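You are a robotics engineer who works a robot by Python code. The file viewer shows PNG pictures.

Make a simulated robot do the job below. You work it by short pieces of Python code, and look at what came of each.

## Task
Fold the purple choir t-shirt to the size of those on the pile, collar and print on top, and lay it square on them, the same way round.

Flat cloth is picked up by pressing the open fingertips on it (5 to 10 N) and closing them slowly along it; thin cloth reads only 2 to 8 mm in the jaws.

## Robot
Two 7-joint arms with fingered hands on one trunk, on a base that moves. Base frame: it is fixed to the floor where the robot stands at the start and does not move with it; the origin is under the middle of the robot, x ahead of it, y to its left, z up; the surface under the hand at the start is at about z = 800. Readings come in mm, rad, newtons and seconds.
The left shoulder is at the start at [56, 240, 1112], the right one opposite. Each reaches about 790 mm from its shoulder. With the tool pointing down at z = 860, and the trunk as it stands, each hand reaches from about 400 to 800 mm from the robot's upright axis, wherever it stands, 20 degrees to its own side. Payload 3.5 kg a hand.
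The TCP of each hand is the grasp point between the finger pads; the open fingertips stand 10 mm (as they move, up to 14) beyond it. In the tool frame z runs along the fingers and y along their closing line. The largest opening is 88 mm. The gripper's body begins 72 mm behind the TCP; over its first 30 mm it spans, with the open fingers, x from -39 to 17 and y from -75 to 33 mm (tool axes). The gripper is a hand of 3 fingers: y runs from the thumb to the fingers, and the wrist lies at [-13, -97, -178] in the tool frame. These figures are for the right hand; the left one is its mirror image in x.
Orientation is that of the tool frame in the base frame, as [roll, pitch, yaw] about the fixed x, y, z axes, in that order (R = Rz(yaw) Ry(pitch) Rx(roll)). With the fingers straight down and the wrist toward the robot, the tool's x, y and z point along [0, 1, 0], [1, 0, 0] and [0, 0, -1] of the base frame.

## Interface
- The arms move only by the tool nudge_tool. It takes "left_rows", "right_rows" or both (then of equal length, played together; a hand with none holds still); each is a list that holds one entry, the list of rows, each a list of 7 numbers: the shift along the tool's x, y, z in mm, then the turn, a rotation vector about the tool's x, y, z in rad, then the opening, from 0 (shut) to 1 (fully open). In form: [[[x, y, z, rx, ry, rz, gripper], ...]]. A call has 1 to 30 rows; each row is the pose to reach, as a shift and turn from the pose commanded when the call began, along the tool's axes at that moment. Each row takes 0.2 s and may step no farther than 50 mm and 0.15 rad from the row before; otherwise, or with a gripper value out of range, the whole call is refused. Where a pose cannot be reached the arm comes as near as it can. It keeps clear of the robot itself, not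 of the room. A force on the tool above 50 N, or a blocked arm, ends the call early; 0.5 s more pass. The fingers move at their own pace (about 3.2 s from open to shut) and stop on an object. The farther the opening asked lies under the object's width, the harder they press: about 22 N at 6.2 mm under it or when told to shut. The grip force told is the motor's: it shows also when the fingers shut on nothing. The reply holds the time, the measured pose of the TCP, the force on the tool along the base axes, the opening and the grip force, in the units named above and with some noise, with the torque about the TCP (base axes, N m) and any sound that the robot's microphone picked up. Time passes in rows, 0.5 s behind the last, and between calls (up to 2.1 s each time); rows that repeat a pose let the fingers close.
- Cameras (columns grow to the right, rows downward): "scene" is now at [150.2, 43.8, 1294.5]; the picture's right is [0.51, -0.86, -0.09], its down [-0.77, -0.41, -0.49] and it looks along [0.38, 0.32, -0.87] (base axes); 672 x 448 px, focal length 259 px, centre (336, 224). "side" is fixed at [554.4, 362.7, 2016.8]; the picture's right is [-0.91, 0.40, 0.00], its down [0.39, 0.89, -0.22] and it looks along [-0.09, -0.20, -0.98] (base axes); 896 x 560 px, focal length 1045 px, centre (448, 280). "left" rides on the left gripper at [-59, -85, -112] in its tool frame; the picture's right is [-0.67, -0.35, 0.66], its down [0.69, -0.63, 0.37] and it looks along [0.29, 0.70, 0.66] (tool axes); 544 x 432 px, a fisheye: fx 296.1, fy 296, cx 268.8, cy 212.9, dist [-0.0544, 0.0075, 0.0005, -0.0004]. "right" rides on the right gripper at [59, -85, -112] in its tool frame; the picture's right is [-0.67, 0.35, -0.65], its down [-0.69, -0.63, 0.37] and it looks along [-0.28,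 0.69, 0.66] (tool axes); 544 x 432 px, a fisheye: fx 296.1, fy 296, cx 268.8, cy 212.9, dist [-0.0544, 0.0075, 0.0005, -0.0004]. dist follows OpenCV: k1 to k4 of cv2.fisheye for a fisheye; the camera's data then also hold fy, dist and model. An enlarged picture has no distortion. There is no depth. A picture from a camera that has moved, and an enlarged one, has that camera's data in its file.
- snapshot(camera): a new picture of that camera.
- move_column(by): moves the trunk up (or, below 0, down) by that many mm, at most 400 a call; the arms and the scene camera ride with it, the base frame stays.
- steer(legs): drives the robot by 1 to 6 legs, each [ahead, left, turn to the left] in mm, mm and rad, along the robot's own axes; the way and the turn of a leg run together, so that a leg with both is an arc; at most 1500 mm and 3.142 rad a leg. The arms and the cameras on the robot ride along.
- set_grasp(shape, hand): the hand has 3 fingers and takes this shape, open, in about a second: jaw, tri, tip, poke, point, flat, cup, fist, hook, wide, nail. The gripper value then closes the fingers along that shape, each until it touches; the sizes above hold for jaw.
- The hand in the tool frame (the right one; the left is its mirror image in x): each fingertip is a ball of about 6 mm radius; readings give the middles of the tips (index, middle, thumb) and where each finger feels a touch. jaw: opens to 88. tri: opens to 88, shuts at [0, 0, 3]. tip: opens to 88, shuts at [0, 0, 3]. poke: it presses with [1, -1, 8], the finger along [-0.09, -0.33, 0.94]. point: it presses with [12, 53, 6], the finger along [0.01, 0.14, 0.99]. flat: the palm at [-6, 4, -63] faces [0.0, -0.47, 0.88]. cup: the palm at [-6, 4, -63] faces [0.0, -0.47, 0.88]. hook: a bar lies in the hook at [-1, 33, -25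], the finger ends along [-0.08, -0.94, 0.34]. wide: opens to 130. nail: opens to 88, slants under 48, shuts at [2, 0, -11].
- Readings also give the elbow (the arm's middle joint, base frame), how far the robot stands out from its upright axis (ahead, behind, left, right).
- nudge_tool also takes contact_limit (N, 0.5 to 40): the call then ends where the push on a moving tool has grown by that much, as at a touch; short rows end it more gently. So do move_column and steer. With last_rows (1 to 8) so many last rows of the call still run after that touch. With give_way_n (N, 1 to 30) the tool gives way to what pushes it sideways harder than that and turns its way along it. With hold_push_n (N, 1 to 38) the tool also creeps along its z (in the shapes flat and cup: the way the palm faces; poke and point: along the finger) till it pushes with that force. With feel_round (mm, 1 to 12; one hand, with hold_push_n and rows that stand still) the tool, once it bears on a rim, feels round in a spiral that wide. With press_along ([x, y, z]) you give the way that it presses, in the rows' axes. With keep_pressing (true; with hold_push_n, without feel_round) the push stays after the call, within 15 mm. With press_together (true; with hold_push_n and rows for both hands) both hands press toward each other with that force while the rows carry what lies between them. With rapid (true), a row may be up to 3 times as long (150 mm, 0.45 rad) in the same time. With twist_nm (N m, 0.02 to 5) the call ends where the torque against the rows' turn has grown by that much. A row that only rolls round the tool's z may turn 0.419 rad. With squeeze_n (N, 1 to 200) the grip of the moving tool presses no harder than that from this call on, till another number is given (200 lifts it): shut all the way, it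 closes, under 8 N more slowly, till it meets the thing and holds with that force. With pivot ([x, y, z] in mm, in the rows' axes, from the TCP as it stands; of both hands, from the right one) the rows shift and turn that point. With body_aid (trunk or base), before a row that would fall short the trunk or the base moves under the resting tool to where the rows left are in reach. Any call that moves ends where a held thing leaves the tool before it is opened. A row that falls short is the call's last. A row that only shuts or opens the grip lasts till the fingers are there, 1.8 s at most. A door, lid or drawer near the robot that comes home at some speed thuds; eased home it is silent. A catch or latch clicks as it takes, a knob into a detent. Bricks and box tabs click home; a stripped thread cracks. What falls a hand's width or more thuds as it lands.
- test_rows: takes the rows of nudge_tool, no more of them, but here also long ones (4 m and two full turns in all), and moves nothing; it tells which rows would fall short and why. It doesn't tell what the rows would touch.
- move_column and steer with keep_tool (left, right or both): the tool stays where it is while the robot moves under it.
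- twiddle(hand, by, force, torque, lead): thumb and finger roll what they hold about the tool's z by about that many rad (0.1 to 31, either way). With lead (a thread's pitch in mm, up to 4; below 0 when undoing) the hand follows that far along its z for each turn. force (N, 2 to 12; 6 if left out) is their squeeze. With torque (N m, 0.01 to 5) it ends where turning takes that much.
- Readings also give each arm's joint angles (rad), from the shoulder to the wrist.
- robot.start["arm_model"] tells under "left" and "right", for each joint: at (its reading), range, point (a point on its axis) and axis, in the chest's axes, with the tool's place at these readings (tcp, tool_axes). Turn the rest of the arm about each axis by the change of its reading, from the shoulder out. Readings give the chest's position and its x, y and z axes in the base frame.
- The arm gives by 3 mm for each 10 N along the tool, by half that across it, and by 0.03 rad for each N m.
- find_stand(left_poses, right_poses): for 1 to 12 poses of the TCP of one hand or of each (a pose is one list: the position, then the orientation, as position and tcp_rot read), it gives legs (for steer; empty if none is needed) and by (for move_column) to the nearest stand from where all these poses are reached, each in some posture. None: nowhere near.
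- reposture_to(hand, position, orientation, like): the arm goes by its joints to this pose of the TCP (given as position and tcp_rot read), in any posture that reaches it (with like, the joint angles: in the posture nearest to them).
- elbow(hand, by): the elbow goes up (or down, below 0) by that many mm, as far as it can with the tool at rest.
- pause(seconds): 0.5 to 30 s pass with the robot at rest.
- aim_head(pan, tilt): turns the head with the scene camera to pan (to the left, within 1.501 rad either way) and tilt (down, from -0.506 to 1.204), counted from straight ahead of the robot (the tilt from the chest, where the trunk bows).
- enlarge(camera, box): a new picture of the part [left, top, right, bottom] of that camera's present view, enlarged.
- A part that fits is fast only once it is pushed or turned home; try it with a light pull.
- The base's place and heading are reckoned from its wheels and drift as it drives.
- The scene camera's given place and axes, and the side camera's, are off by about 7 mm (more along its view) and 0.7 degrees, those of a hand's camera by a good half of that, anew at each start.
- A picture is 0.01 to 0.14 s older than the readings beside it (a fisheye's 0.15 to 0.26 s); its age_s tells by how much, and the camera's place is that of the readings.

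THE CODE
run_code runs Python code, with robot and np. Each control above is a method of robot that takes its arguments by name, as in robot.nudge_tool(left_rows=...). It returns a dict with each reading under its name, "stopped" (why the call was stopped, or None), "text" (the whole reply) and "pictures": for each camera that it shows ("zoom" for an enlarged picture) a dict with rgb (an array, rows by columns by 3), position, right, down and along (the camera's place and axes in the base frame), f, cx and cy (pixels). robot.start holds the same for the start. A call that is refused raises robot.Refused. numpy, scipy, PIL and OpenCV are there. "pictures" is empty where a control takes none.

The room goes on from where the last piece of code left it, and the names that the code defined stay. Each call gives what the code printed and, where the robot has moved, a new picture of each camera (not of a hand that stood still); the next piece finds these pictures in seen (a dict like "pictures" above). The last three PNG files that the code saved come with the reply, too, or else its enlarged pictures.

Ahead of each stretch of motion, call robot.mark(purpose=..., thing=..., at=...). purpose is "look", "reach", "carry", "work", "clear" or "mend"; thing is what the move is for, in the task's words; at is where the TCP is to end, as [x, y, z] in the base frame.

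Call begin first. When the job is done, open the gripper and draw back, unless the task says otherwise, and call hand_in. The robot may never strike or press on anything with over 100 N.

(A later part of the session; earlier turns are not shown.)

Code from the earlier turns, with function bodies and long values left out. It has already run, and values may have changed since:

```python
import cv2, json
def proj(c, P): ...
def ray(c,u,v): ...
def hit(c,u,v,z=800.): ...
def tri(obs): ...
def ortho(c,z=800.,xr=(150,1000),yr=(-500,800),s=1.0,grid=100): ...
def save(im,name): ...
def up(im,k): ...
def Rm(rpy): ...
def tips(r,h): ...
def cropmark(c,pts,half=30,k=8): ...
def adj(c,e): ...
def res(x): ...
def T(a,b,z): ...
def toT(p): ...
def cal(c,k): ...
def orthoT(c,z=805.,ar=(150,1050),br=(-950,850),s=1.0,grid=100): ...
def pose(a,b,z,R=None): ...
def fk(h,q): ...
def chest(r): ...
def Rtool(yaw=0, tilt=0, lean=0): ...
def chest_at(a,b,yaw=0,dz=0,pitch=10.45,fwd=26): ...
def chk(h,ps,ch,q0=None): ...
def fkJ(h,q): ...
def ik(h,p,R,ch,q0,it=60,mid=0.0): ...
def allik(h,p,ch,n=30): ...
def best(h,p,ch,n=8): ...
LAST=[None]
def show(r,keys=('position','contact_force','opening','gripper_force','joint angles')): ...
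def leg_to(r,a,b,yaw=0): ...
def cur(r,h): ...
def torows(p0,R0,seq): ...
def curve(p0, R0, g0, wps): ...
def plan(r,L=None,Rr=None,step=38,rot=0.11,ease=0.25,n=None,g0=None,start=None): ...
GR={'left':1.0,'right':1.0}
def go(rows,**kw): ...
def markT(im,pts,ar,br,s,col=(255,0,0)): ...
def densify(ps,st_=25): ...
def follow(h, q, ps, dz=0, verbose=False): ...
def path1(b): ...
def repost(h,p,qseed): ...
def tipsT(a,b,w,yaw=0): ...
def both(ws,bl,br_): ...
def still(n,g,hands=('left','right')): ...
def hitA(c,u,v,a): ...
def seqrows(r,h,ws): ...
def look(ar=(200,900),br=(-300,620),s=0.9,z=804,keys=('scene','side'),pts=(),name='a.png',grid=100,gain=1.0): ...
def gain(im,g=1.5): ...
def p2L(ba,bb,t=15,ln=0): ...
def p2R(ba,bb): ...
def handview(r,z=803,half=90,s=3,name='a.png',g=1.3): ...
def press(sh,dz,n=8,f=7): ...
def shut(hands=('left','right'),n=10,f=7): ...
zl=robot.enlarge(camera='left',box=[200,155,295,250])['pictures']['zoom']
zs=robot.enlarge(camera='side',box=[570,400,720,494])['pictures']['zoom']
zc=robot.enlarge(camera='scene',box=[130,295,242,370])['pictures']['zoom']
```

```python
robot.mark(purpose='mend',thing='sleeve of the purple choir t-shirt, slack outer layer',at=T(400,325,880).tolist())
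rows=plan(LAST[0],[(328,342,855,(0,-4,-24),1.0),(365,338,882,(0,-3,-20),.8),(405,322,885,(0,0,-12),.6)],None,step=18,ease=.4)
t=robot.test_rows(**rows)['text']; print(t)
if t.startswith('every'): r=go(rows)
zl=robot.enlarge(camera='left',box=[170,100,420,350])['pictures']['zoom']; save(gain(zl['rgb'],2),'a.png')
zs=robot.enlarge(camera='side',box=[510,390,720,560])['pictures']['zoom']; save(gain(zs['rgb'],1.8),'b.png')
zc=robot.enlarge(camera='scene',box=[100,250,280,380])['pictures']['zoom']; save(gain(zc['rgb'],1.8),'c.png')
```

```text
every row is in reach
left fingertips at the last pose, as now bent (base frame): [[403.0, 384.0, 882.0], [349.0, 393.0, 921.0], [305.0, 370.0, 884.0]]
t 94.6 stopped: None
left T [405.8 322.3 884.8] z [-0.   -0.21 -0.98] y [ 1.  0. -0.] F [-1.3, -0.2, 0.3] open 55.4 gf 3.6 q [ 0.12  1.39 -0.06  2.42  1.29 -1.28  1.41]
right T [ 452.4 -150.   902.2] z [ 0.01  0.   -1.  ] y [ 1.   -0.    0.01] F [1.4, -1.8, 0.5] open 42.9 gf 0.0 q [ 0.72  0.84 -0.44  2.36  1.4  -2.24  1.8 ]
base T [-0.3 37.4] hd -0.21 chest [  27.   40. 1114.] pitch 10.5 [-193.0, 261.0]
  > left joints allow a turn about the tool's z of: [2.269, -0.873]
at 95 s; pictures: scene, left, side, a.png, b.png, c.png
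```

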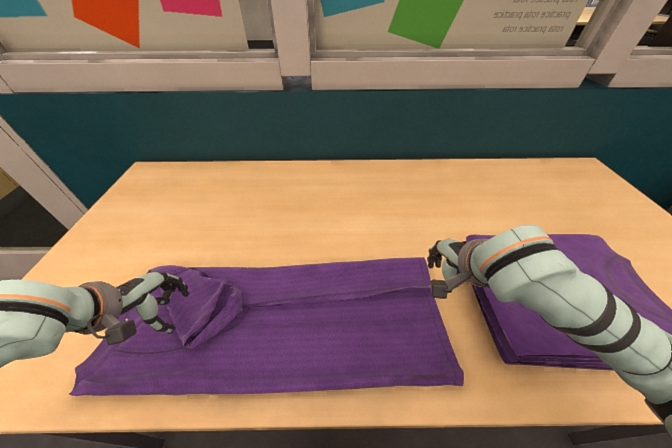

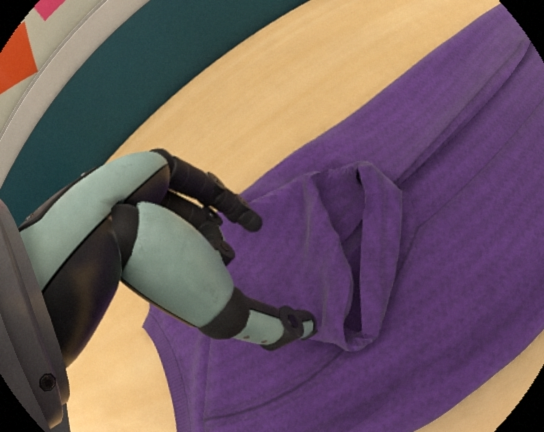

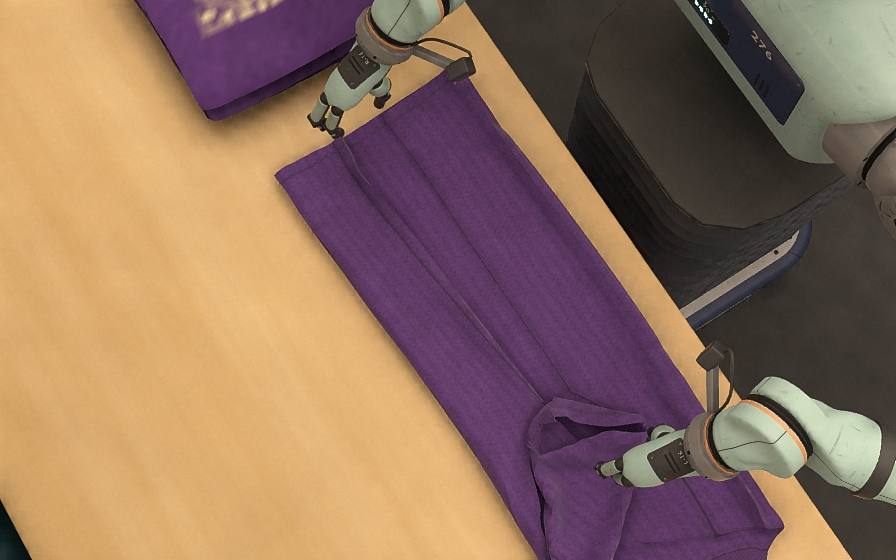

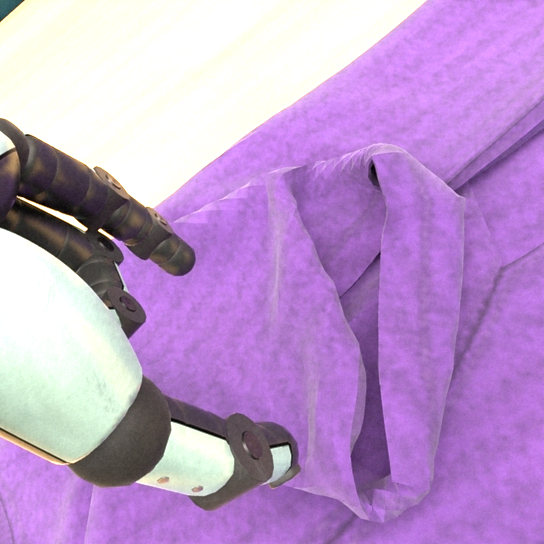

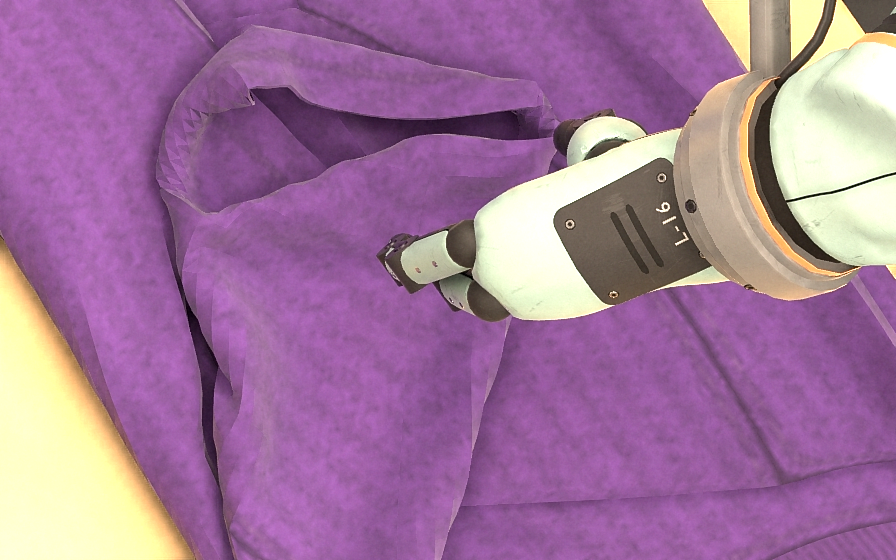

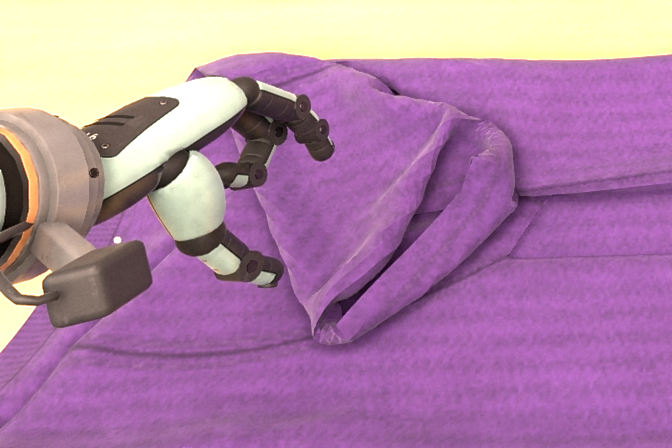

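```python
a,b,c=cal(zl,'left'),cal(zs,'side'),cal(zc,'scene')
for nm,o in dict(corner=[(a,378,172),(b,254,96),(c,476,160)],outer_far=[(a,292,178),(b,208,212),(c,452,122)],outer_mid=[(a,355,345),(b,400,143),(c,404,240)],
    tip=[(a,375,505),(b,545,125),(c,328,335)],armpit=[(a,455,190),(b,215,48),(c,520,196)],band_mid=[(a,380,330),(b,390,118),(c,425,245)]).items():
    P,e=tri(o); print(nm,np.round(toT(P)),np.round(e,0).tolist())
ims=[orthoT(k,z=820,ar=(270,580),br=(190,520),s=1.8,grid=50) for k in (a,b,c)]
save(gain(np.hstack(ims),1.7),'a.png')
```

```text
corner [444. 251. 851.] [[-2.0, -0.0], [-8.0, -4.0], [-5.0, 3.0]]
outer_far [476. 276. 840.] [[-4.0, 1.0], [-5.0, -4.0], [-2.0, 1.0]]
outer_mid [408. 292. 824.] [[2.0, -4.0], [-9.0, -0.0], [-8.0, 5.0]]
tip [361. 315. 821.] [[6.0, 2.0], [-4.0, 2.0], [-3.0, -0.0]]
armpit [440. 231. 819.] [[-6.0, 3.0], [-1.0, -6.0], [0.0, -1.0]]
band_mid [407. 282. 822.] [[5.0, -0.0], [-14.0, -2.0], [-10.0, 4.0]]
at 95 s; pictures: a.png
```

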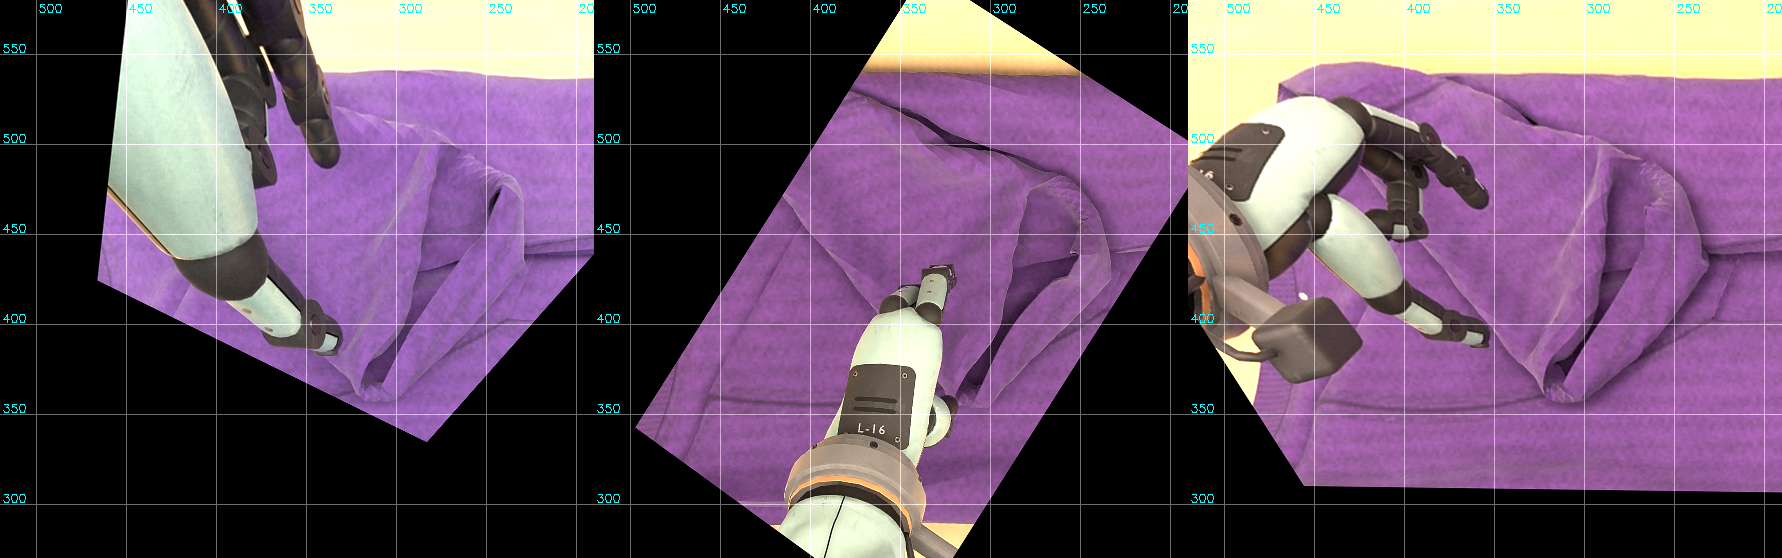

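```python
robot.mark(purpose='mend',thing='sleeve of the purple choir t-shirt, outer cuff edge',at=T(434,291,821).tolist())
rows=plan(LAST[0],[(425,300,882,(-55,0,-3),.45),(434,292,860,(-80,0,0),.42),(434,291,822,(-80,0,0),.42)],None,step=14,rot=.13,ease=.3)
full=plan(LAST[0],[(425,300,882,(-55,0,-3),.45),(434,292,860,(-80,0,0),.42),(434,291,822,(-80,0,0),.42),(400,287,838,(-80,0,0),0),(355,282,822,(-80,0,0),0),(355,282,880,(-80,0,0),0)],None,n=30)
t=robot.test_rows(**rows)['text']; print(len(rows['left_rows'][0]),t); t2=robot.test_rows(**full)['text']; print(t2)
if t.startswith('every') and t2.startswith('every'):
    r=go(rows)
    zl=robot.enlarge(camera='left',box=[170,130,420,380])['pictures']['zoom']; save(gain(zl['rgb'],2),'a.png')
    zs=robot.enlarge(camera='side',box=[510,390,720,560])['pictures']['zoom']; save(gain(zs['rgb'],1.8),'b.png')
    zc=robot.enlarge(camera='scene',box=[100,250,280,380])['pictures']['zoom']; save(gain(zc['rgb'],1.8),'c.png')
```

```text
17 every row is in reach
left fingertips at the last pose, as now bent (base frame): [[396.0, 321.0, 818.0], [393.0, 356.0, 862.0], [376.0, 383.0, 819.0]]
every row is in reach
left fingertips at the last pose, as now bent (base frame): [[319.0, 301.0, 876.0], [317.0, 336.0, 920.0], [299.0, 363.0, 877.0]]
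t 98.3 stopped: None
left T [433.7 291.3 821.2] z [-0. -0. -1.] y [ 0.17 -0.99  0.  ] F [0.1, 0.5, 1.4] open 37.1 gf 0.0 q [ 0.49  1.12 -0.37  1.92  2.04 -1.44 -0.43]
right T [ 452.7 -149.7  901.4] z [ 0.01  0.   -1.  ] y [ 1.   -0.    0.01] F [1.7, -2.2, 0.7] open 42.9 gf 0.0 q [ 0.72  0.84 -0.44  2.36  1.4  -2.24  1.8 ]
base T [-0.3 37.4] hd -0.21 chest [  28.   40. 1114.] pitch 10.6 [-193.0, 261.0]
  > left joints allow a turn about the tool's z of: [3.84, -2.094]
at 98 s; pictures: scene, left, side, a.png, b.png, c.png
```

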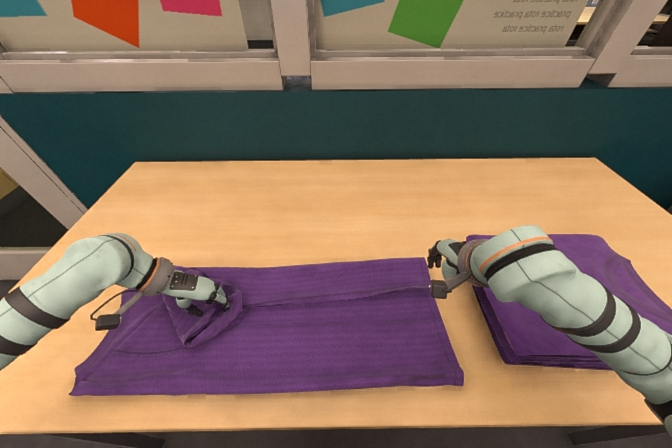

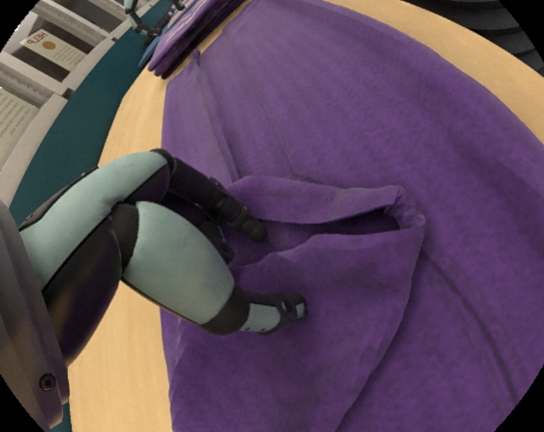

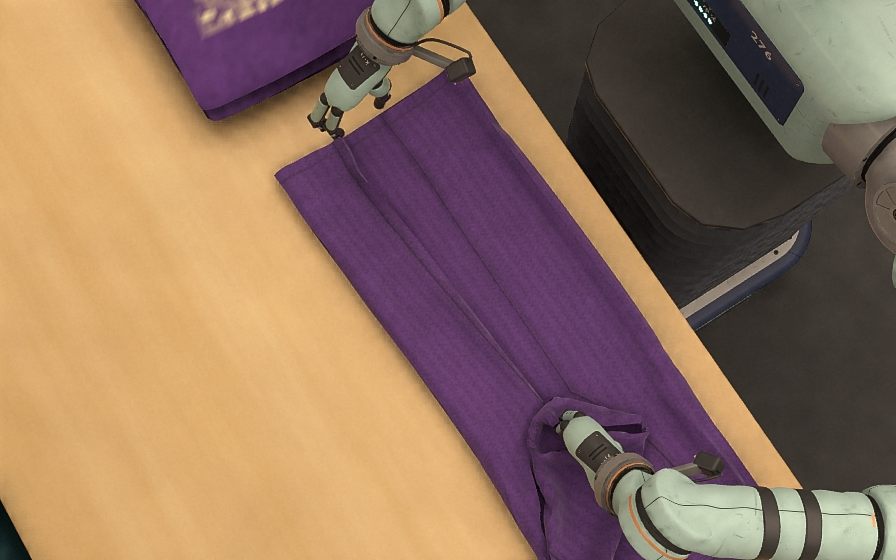

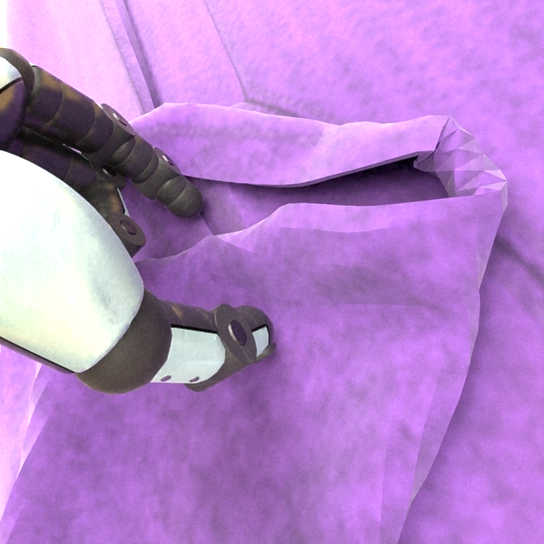

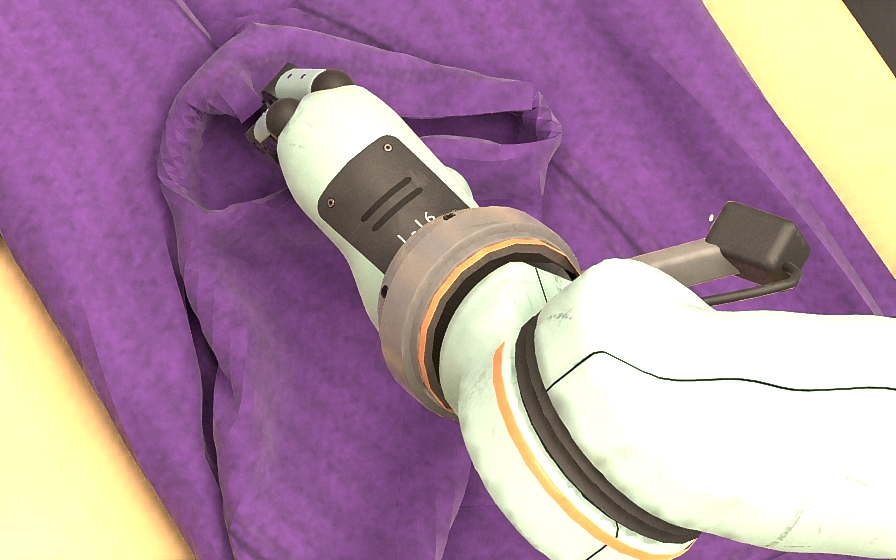

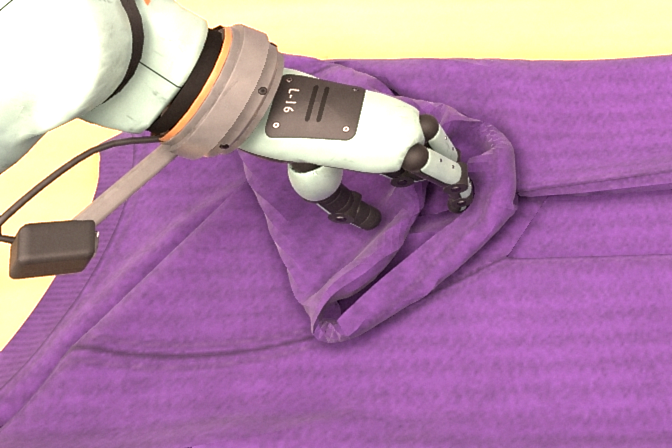

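```python
rows={'left_rows':[[[0,0,2,0,0,0,float(g)] for g in (.33,.24,.16,.08,0,0)]]}
r=go(rows,squeeze_n=9); print(r['left_fingertips'])
zl=robot.enlarge(camera='left',box=[190,170,370,350])['pictures']['zoom']; save(gain(zl['rgb'],2),'a.png')
zc=robot.enlarge(camera='scene',box=[150,265,262,340])['pictures']['zoom']; save(gain(zc['rgb'],1.8),'c.png')
```

```text
t 100.3 stopped: None
left T [433.8 291.4 819.7] z [-0. -0. -1.] y [ 0.17 -0.98  0.  ] F [0.2, 0.5, 1.3] open 14.2 gf 8.7 q [ 0.49  1.12 -0.37  1.92  2.04 -1.43 -0.43]
right T [ 452.7 -149.8  901.6] z [ 0.01  0.   -1.  ] y [ 1.   -0.    0.01] F [1.7, -2.0, 0.5] open 42.9 gf 0.1 q [ 0.72  0.84 -0.44  2.36  1.4  -2.24  1.8 ]
base T [-0.3 37.4] hd -0.21 chest [  28.   40. 1114.] pitch 10.6 [-193.0, 261.0]
  > left_mean force: [0.21, 0.56, 1.32]
  > right_mean force: [1.73, -1.99, 0.54]
  > left joints allow a turn about the tool's z of: [3.84, -2.094]
[[-2.2, 5.9, 1.2], [6.8, -2.6, -49.3], [-0.7, -7.8, 0.9]]
at 100 s; pictures: scene, left, side, a.png, c.png
```

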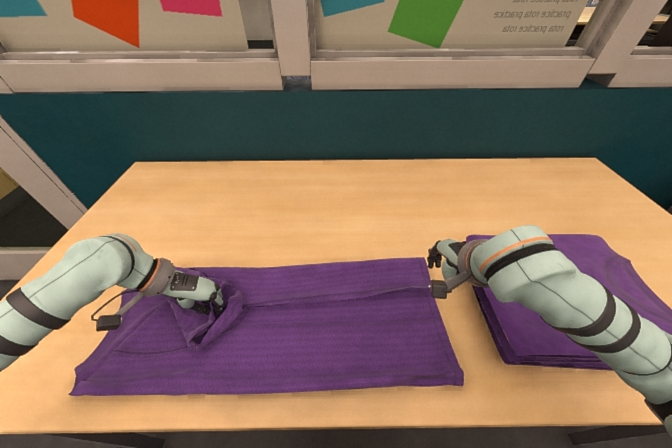

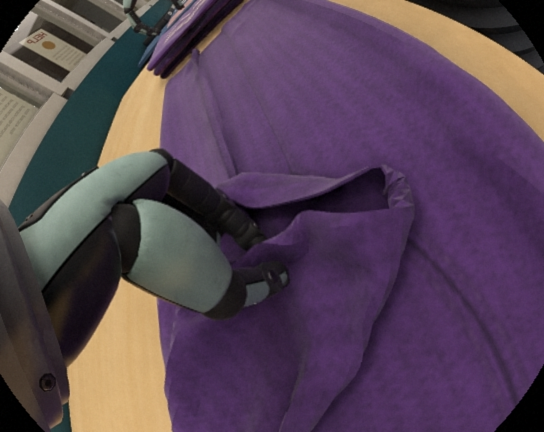

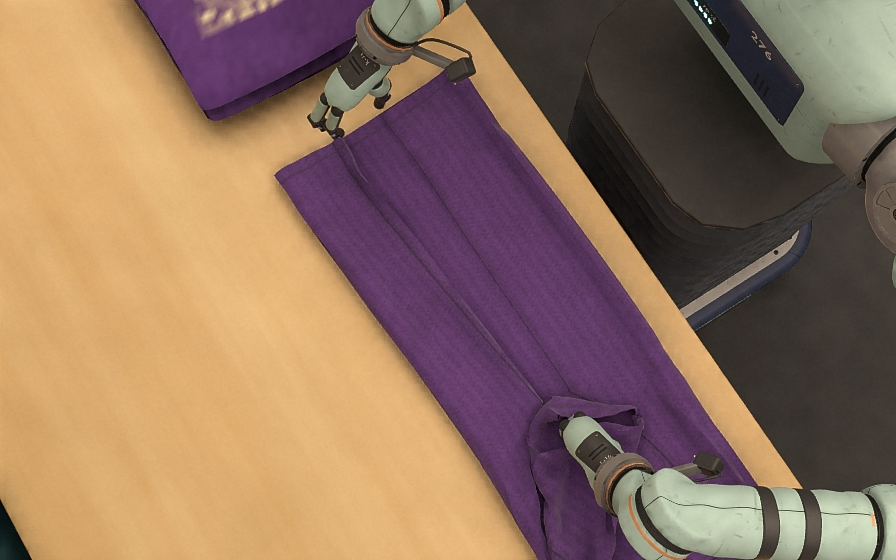

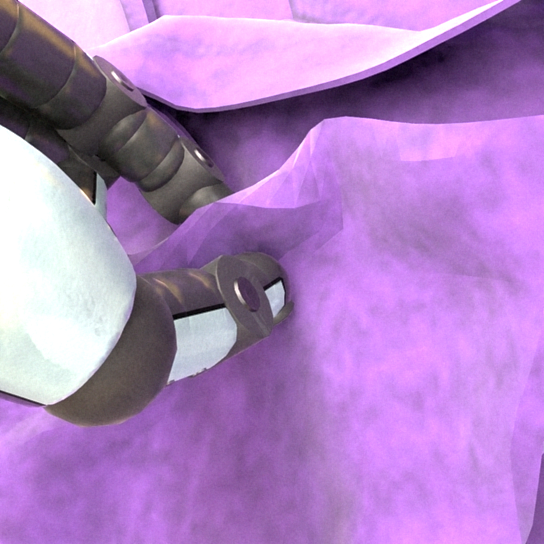

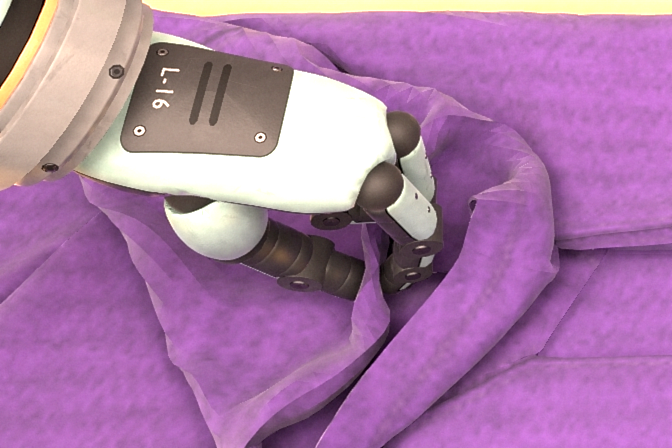

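```python
robot.mark(purpose='mend',thing='sleeve of the purple choir t-shirt, draw it flat',at=T(360,287,824).tolist())
rows=plan(LAST[0],[(424,291,838,(-88,0,0),0),(390,289,838,(-108,0,0),0),(360,287,825,(-125,0,0),0)],None,step=11,rot=.09,ease=.4)
t=robot.test_rows(**rows)['text']; print(len(rows['left_rows'][0]),t)
if t.startswith('every'):
    r=go(rows); print(r['left_fingertips'])
    zs=robot.enlarge(camera='side',box=[490,370,740,560])['pictures']['zoom']; save(gain(zs['rgb'],1.8),'b.png')
    zc=robot.enlarge(camera='scene',box=[80,250,290,400])['pictures']['zoom']; save(gain(zc['rgb'],1.8),'c.png')
```

```text
12 every row is in reach
left fingertips at the last pose, as now bent (base frame): [[310.0, 331.0, 824.0], [321.0, 334.0, 874.0], [316.0, 343.0, 825.0]]
t 103.0 stopped: None
left T [359.6 287.3 825.1] z [ 0.  0. -1.] y [-0.57 -0.82 -0.01] F [1.1, 0.3, 1.7] open 7.2 gf 8.2 q [ 0.59  1.16 -0.51  1.99  2.42 -1.85 -0.83]
right T [ 452.7 -149.8  901.5] z [ 0.01  0.   -1.  ] y [ 1.   -0.    0.01] F [1.7, -2.0, 0.5] open 42.9 gf 0.0 q [ 0.72  0.84 -0.44  2.36  1.4  -2.24  1.8 ]
base T [-0.3 37.4] hd -0.21 chest [  28.   40. 1114.] pitch 10.6 [-193.0, 261.0]
  > left joints allow a turn about the tool's z of: [3.142, -1.745]
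[[-1.0, 6.4, 2.0], [6.8, -2.6, -49.3], [-1.3, -6.8, 2.2]]
at 103 s; pictures: scene, left, side, b.png, c.png
```

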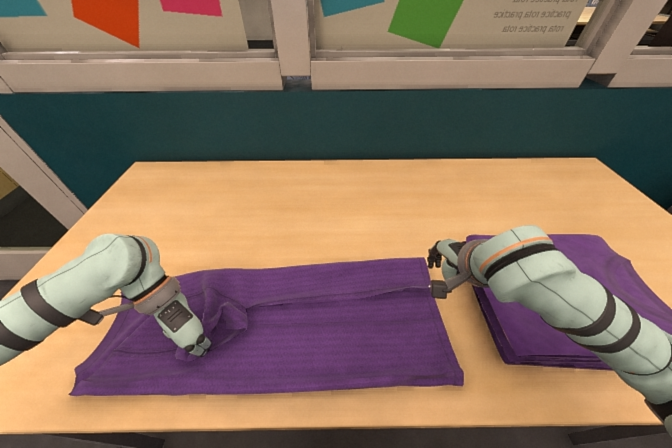

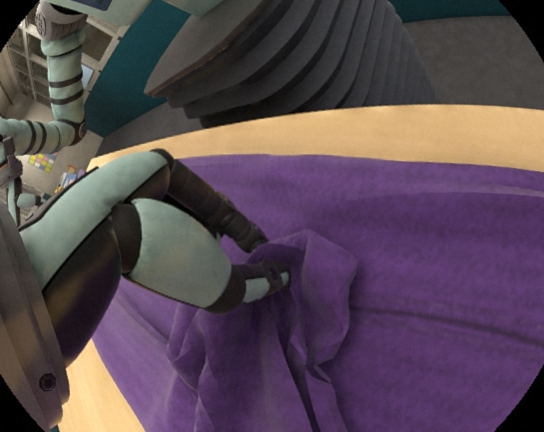

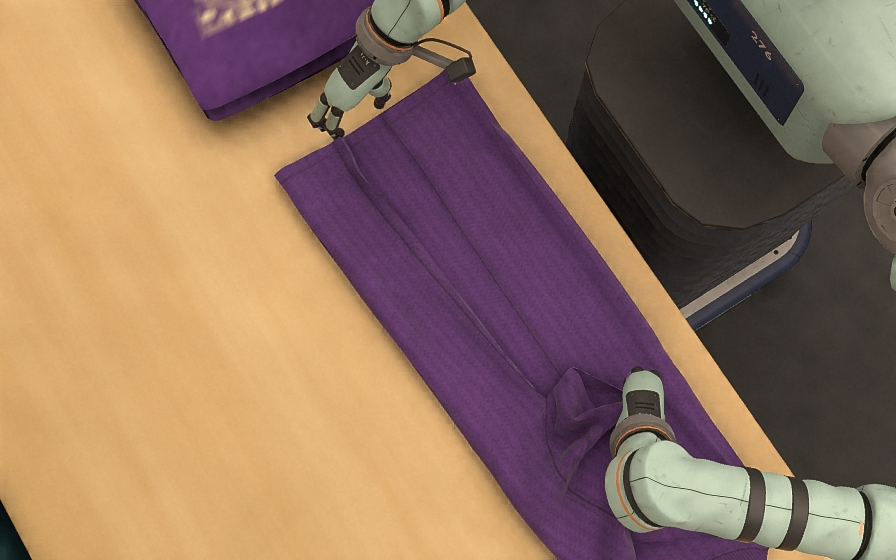

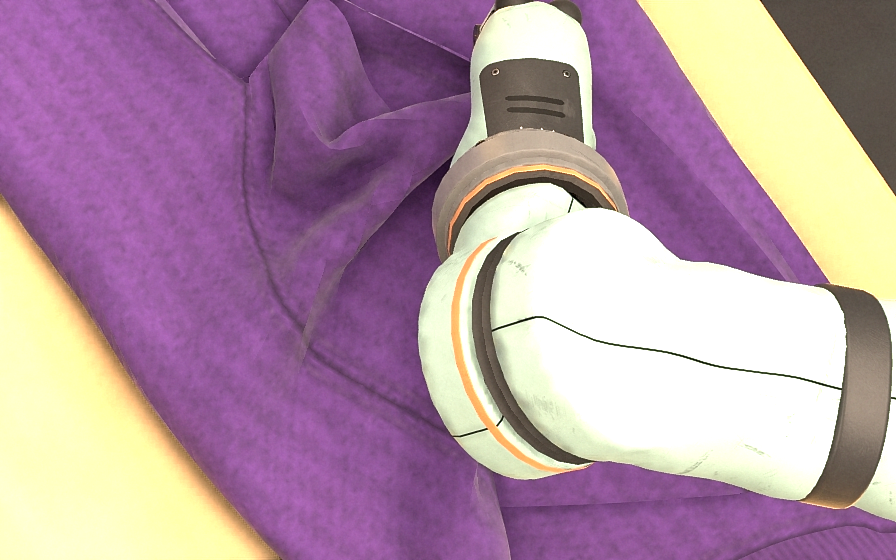

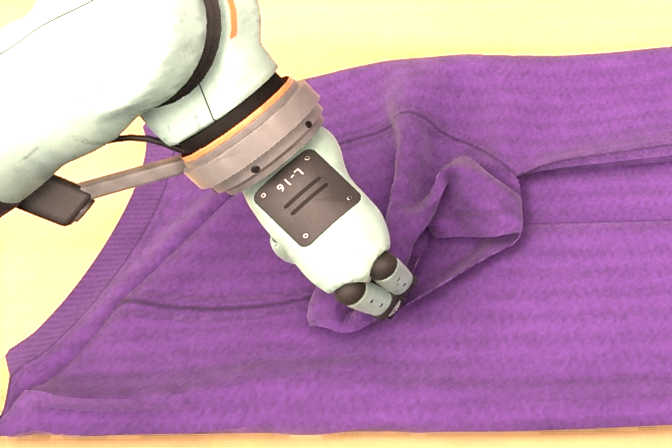

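```python
look(ar=(220,650),br=(-300,580),s=1.6,grid=50,z=808,gain=1.3)
c=robot.snapshot(camera='left')['pictures']['left']
save(gain(orthoT(cal(c,'left'),z=812,ar=(250,600),br=(150,550),s=2,grid=50),1.7),'b.png')
```

```text
at 103 s; pictures: a.png, b.png
```

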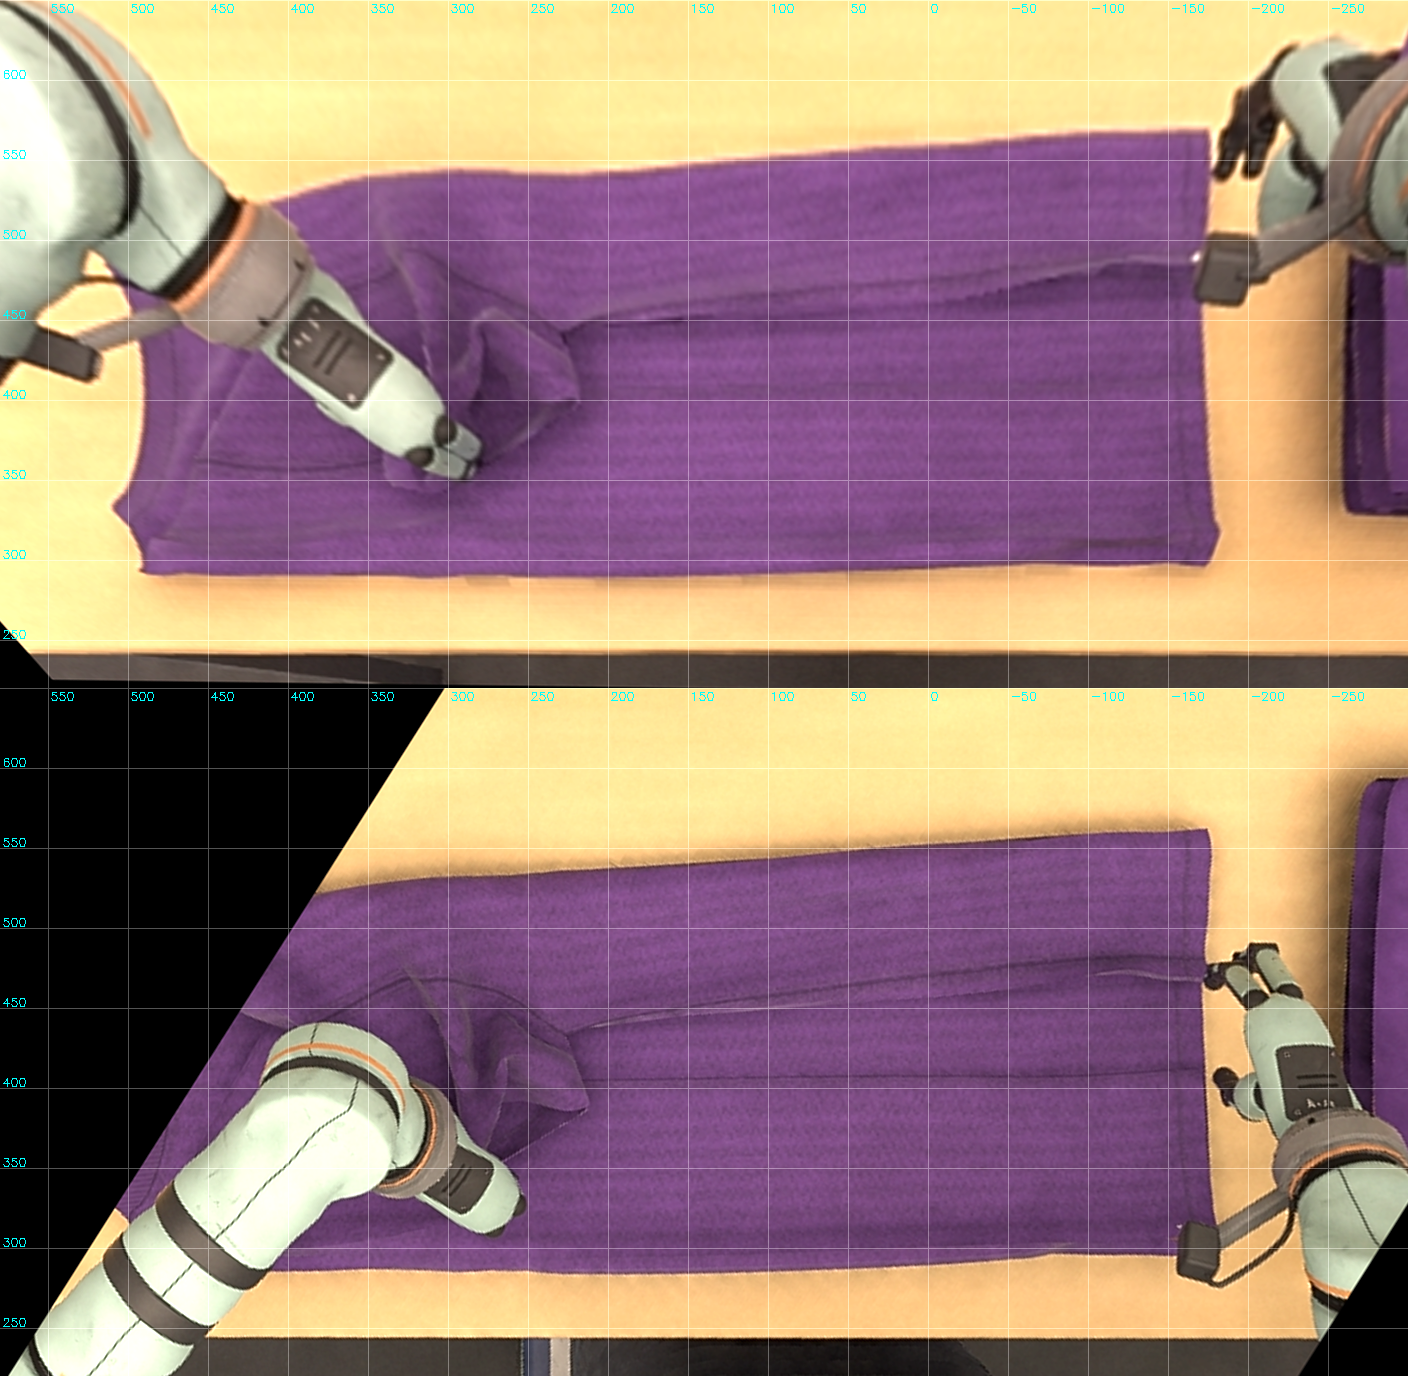

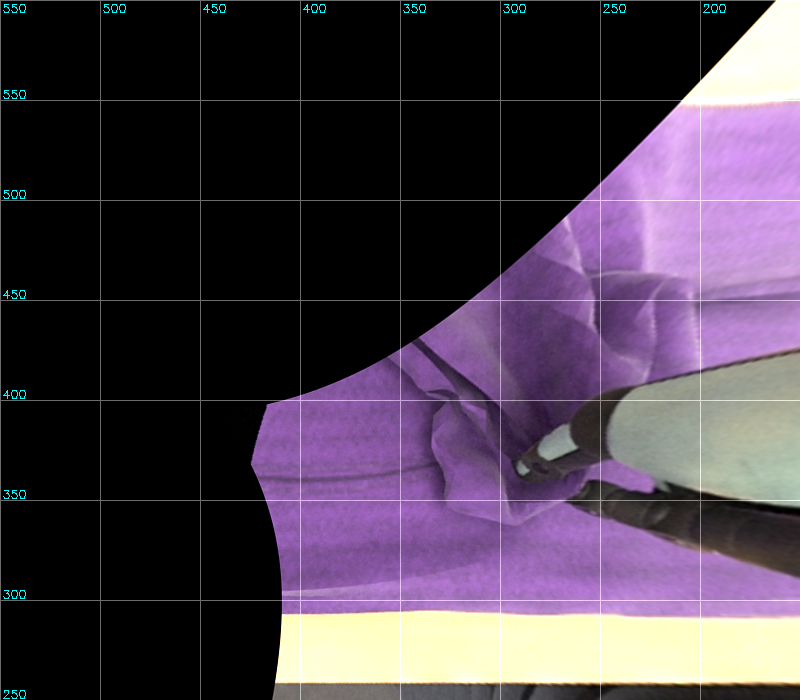

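```python
c=robot.snapshot(camera='right')['pictures']['right']; save(gain(up(c['rgb'],1.5),1.4),'a.png')
print(proj(c,[T(530,450,810),T(300,450,810),T(400,300,810)]))
zc=robot.enlarge(camera='scene',box=[90,240,230,335])['pictures']['zoom']; save(gain(zc['rgb'],1.6),'c.png')
zs=robot.enlarge(camera='side',box=[520,460,680,560])['pictures']['zoom']; save(gain(zs['rgb'],1.8),'b.png')
```

```text
[[-10000. -10000.]
 [-10000. -10000.]
 [-10000. -10000.]]
at 103 s; pictures: a.png, c.png, b.png
```

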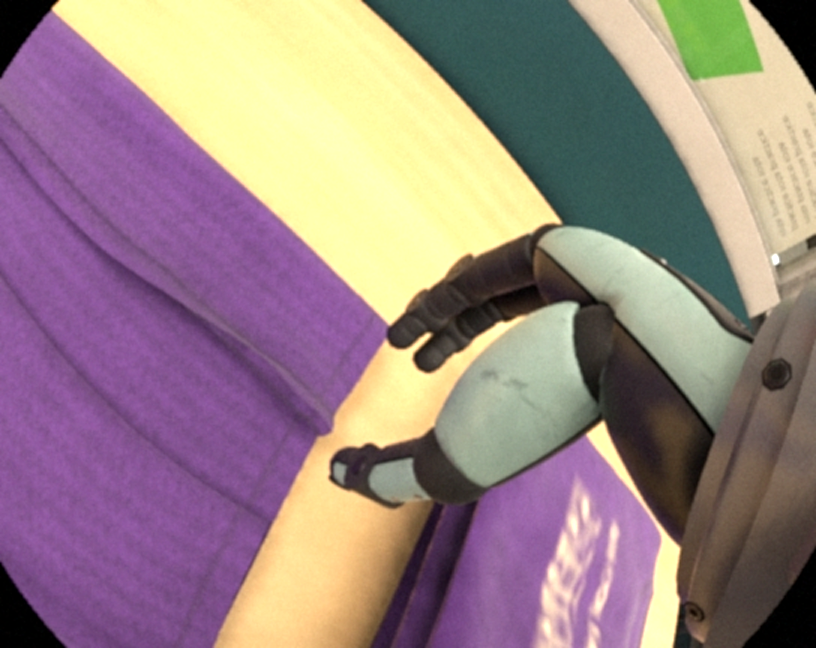

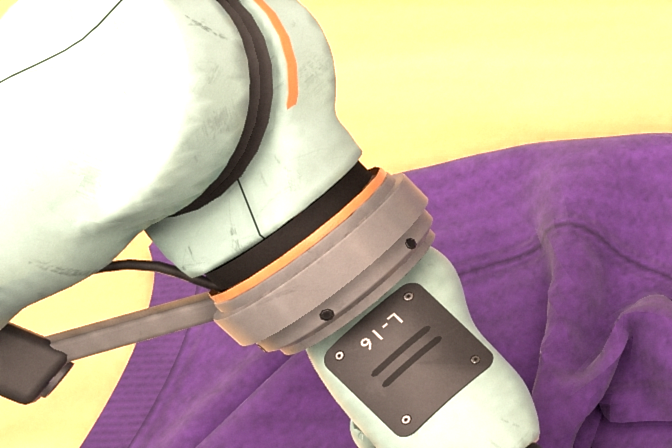

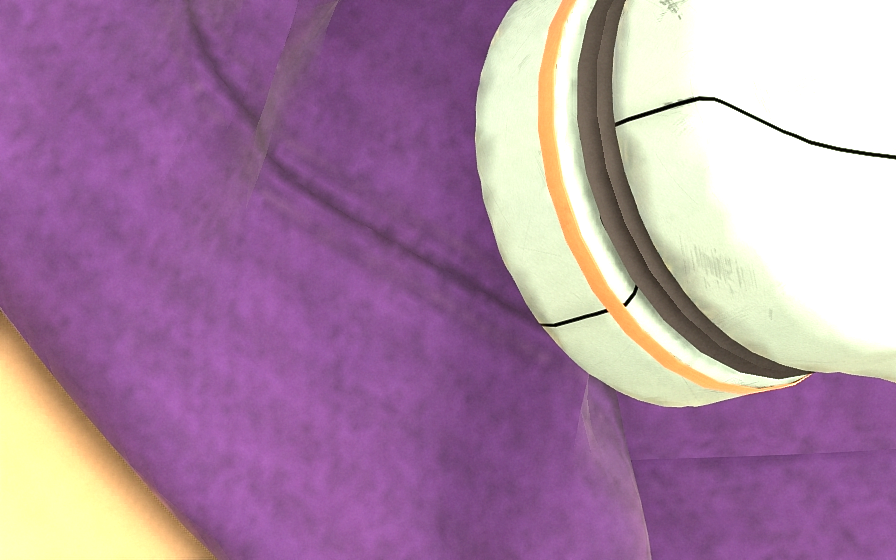

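```python
robot.mark(purpose='mend',thing='sleeve of the purple choir t-shirt, ease it back toward the shoulder',at=T(396,330,823).tolist())
rows=plan(LAST[0],[(396,330,823,(-100,0,0),0)],None,step=7,rot=.06,ease=.4)
t=robot.test_rows(**rows)['text']; print(len(rows['left_rows'][0]),t)
if t.startswith('every'):
    r=go(rows); look(ar=(220,650),br=(100,580),s=1.8,grid=50,z=808,gain=1.4,keys=('scene','side'))
```

```text
11 every row is in reach
left fingertips at the last pose, as now bent (base frame): [[343.0, 377.0, 821.0], [351.0, 385.0, 872.0], [343.0, 390.0, 821.0]]
t 105.8 stopped: None
left T [396.3 329.2 822.8] z [-0. -0. -1.] y [-0.18 -0.98  0.  ] F [-0.5, -1.4, 0.6] open 7.0 gf 9.0 q [ 0.44  1.2  -0.34  1.88  2.32 -1.65 -0.76]
right T [ 452.6 -149.7  901.6] z [ 0.01  0.   -1.  ] y [ 1.   -0.    0.01] F [1.7, -1.9, 0.5] open 42.9 gf 0.1 q [ 0.71  0.84 -0.44  2.35  1.4  -2.24  1.8 ]
base T [-0.3 37.4] hd -0.21 chest [  27.   40. 1115.] pitch 10.5 [-193.0, 261.0]
  > left joints allow a turn about the tool's z of: [3.491, -2.443]
at 106 s; pictures: scene, left, side, a.png
```

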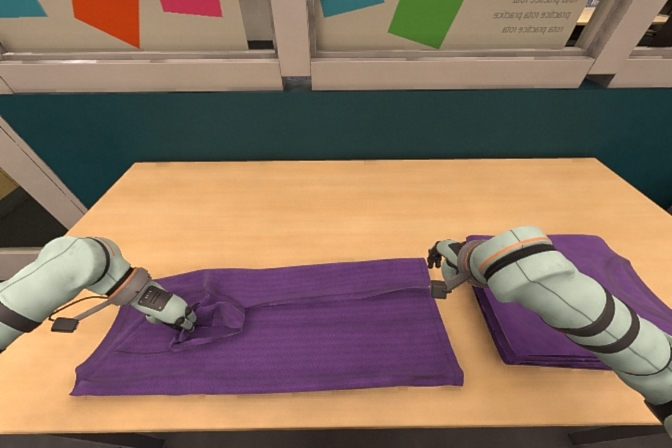

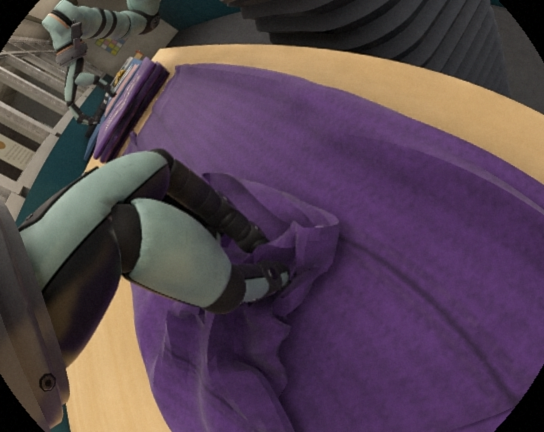

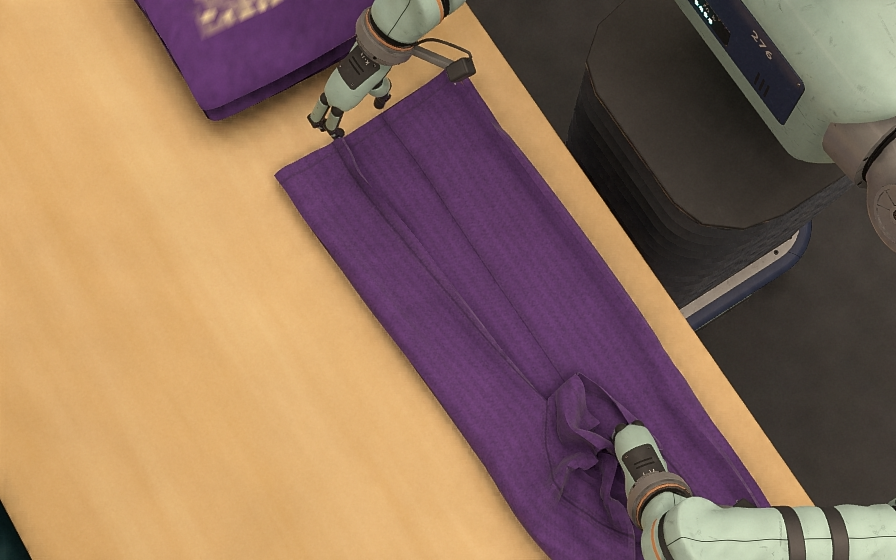

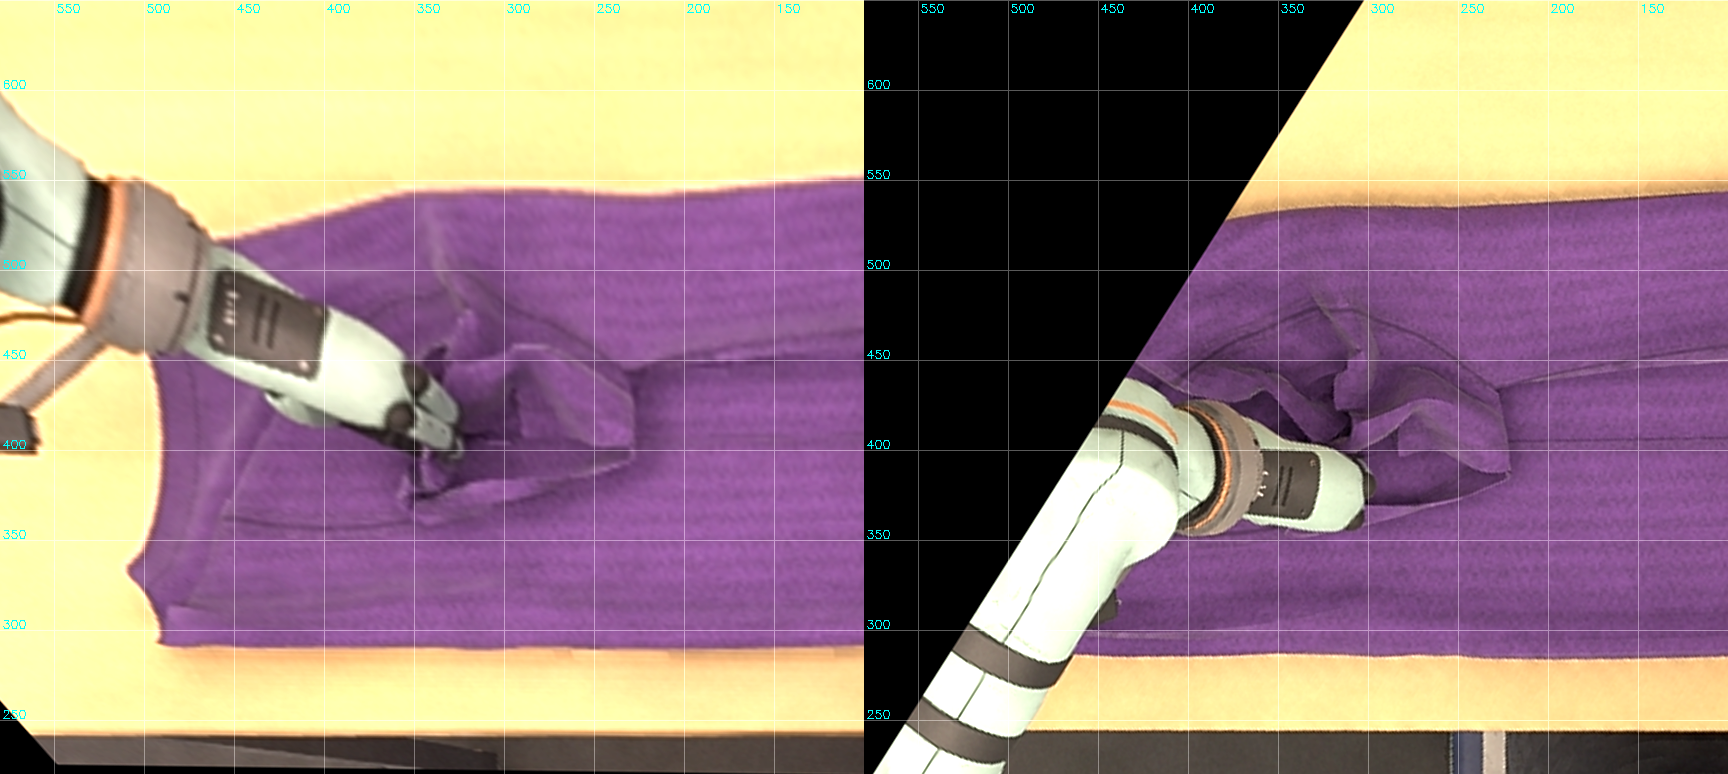

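```python
robot.mark(purpose='mend',thing='sleeve of the purple choir t-shirt, raise it to set the fold at the shoulder',at=T(566,362,972).tolist())
rows=plan(LAST[0],[(430,345,895,(-98,0,0),0),(505,358,975,(-92,0,0),0),(542,362,988,(-90,0,0),0),(568,362,972,(-90,0,0),0)],None,step=22,ease=.4)
t=robot.test_rows(**rows)['text']; print(len(rows['left_rows'][0]),t)
if t.startswith('every'):
    r=go(rows); look(ar=(220,750),br=(100,580),s=1.8,grid=50,z=808,gain=1.4,keys=('scene','side'))
    zc=robot.enlarge(camera='scene',box=[100,180,310,320])['pictures']['zoom']; save(gain(zc['rgb'],1.8),'c.png')
```

```text
15 every row is in reach
left fingertips at the last pose, as now bent (base frame): [[509.0, 434.0, 970.0], [516.0, 443.0, 1021.0], [507.0, 447.0, 970.0]]
t 109.3 stopped: None
left T [568.8 361.2 971.4] z [-0.01  0.   -1.  ] y [-0. -1. -0.] F [-0.9, 1.1, 0.6] open 6.7 gf 8.9 q [ 1.21  1.09 -0.58  1.13  2.59 -2.06 -0.55]
right T [ 452.7 -149.8  901.6] z [ 0.01  0.   -1.  ] y [ 1.   -0.    0.01] F [1.6, -2.0, 0.4] open 42.9 gf 0.1 q [ 0.71  0.84 -0.44  2.36  1.4  -2.24  1.8 ]
base T [-0.3 37.4] hd -0.21 chest [  28.   40. 1115.] pitch 10.5 [-193.0, 261.0]
  > left joints allow a turn about the tool's z of: [0.349, -2.967]
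at 110 s; pictures: scene, left, side, a.png, c.png
```

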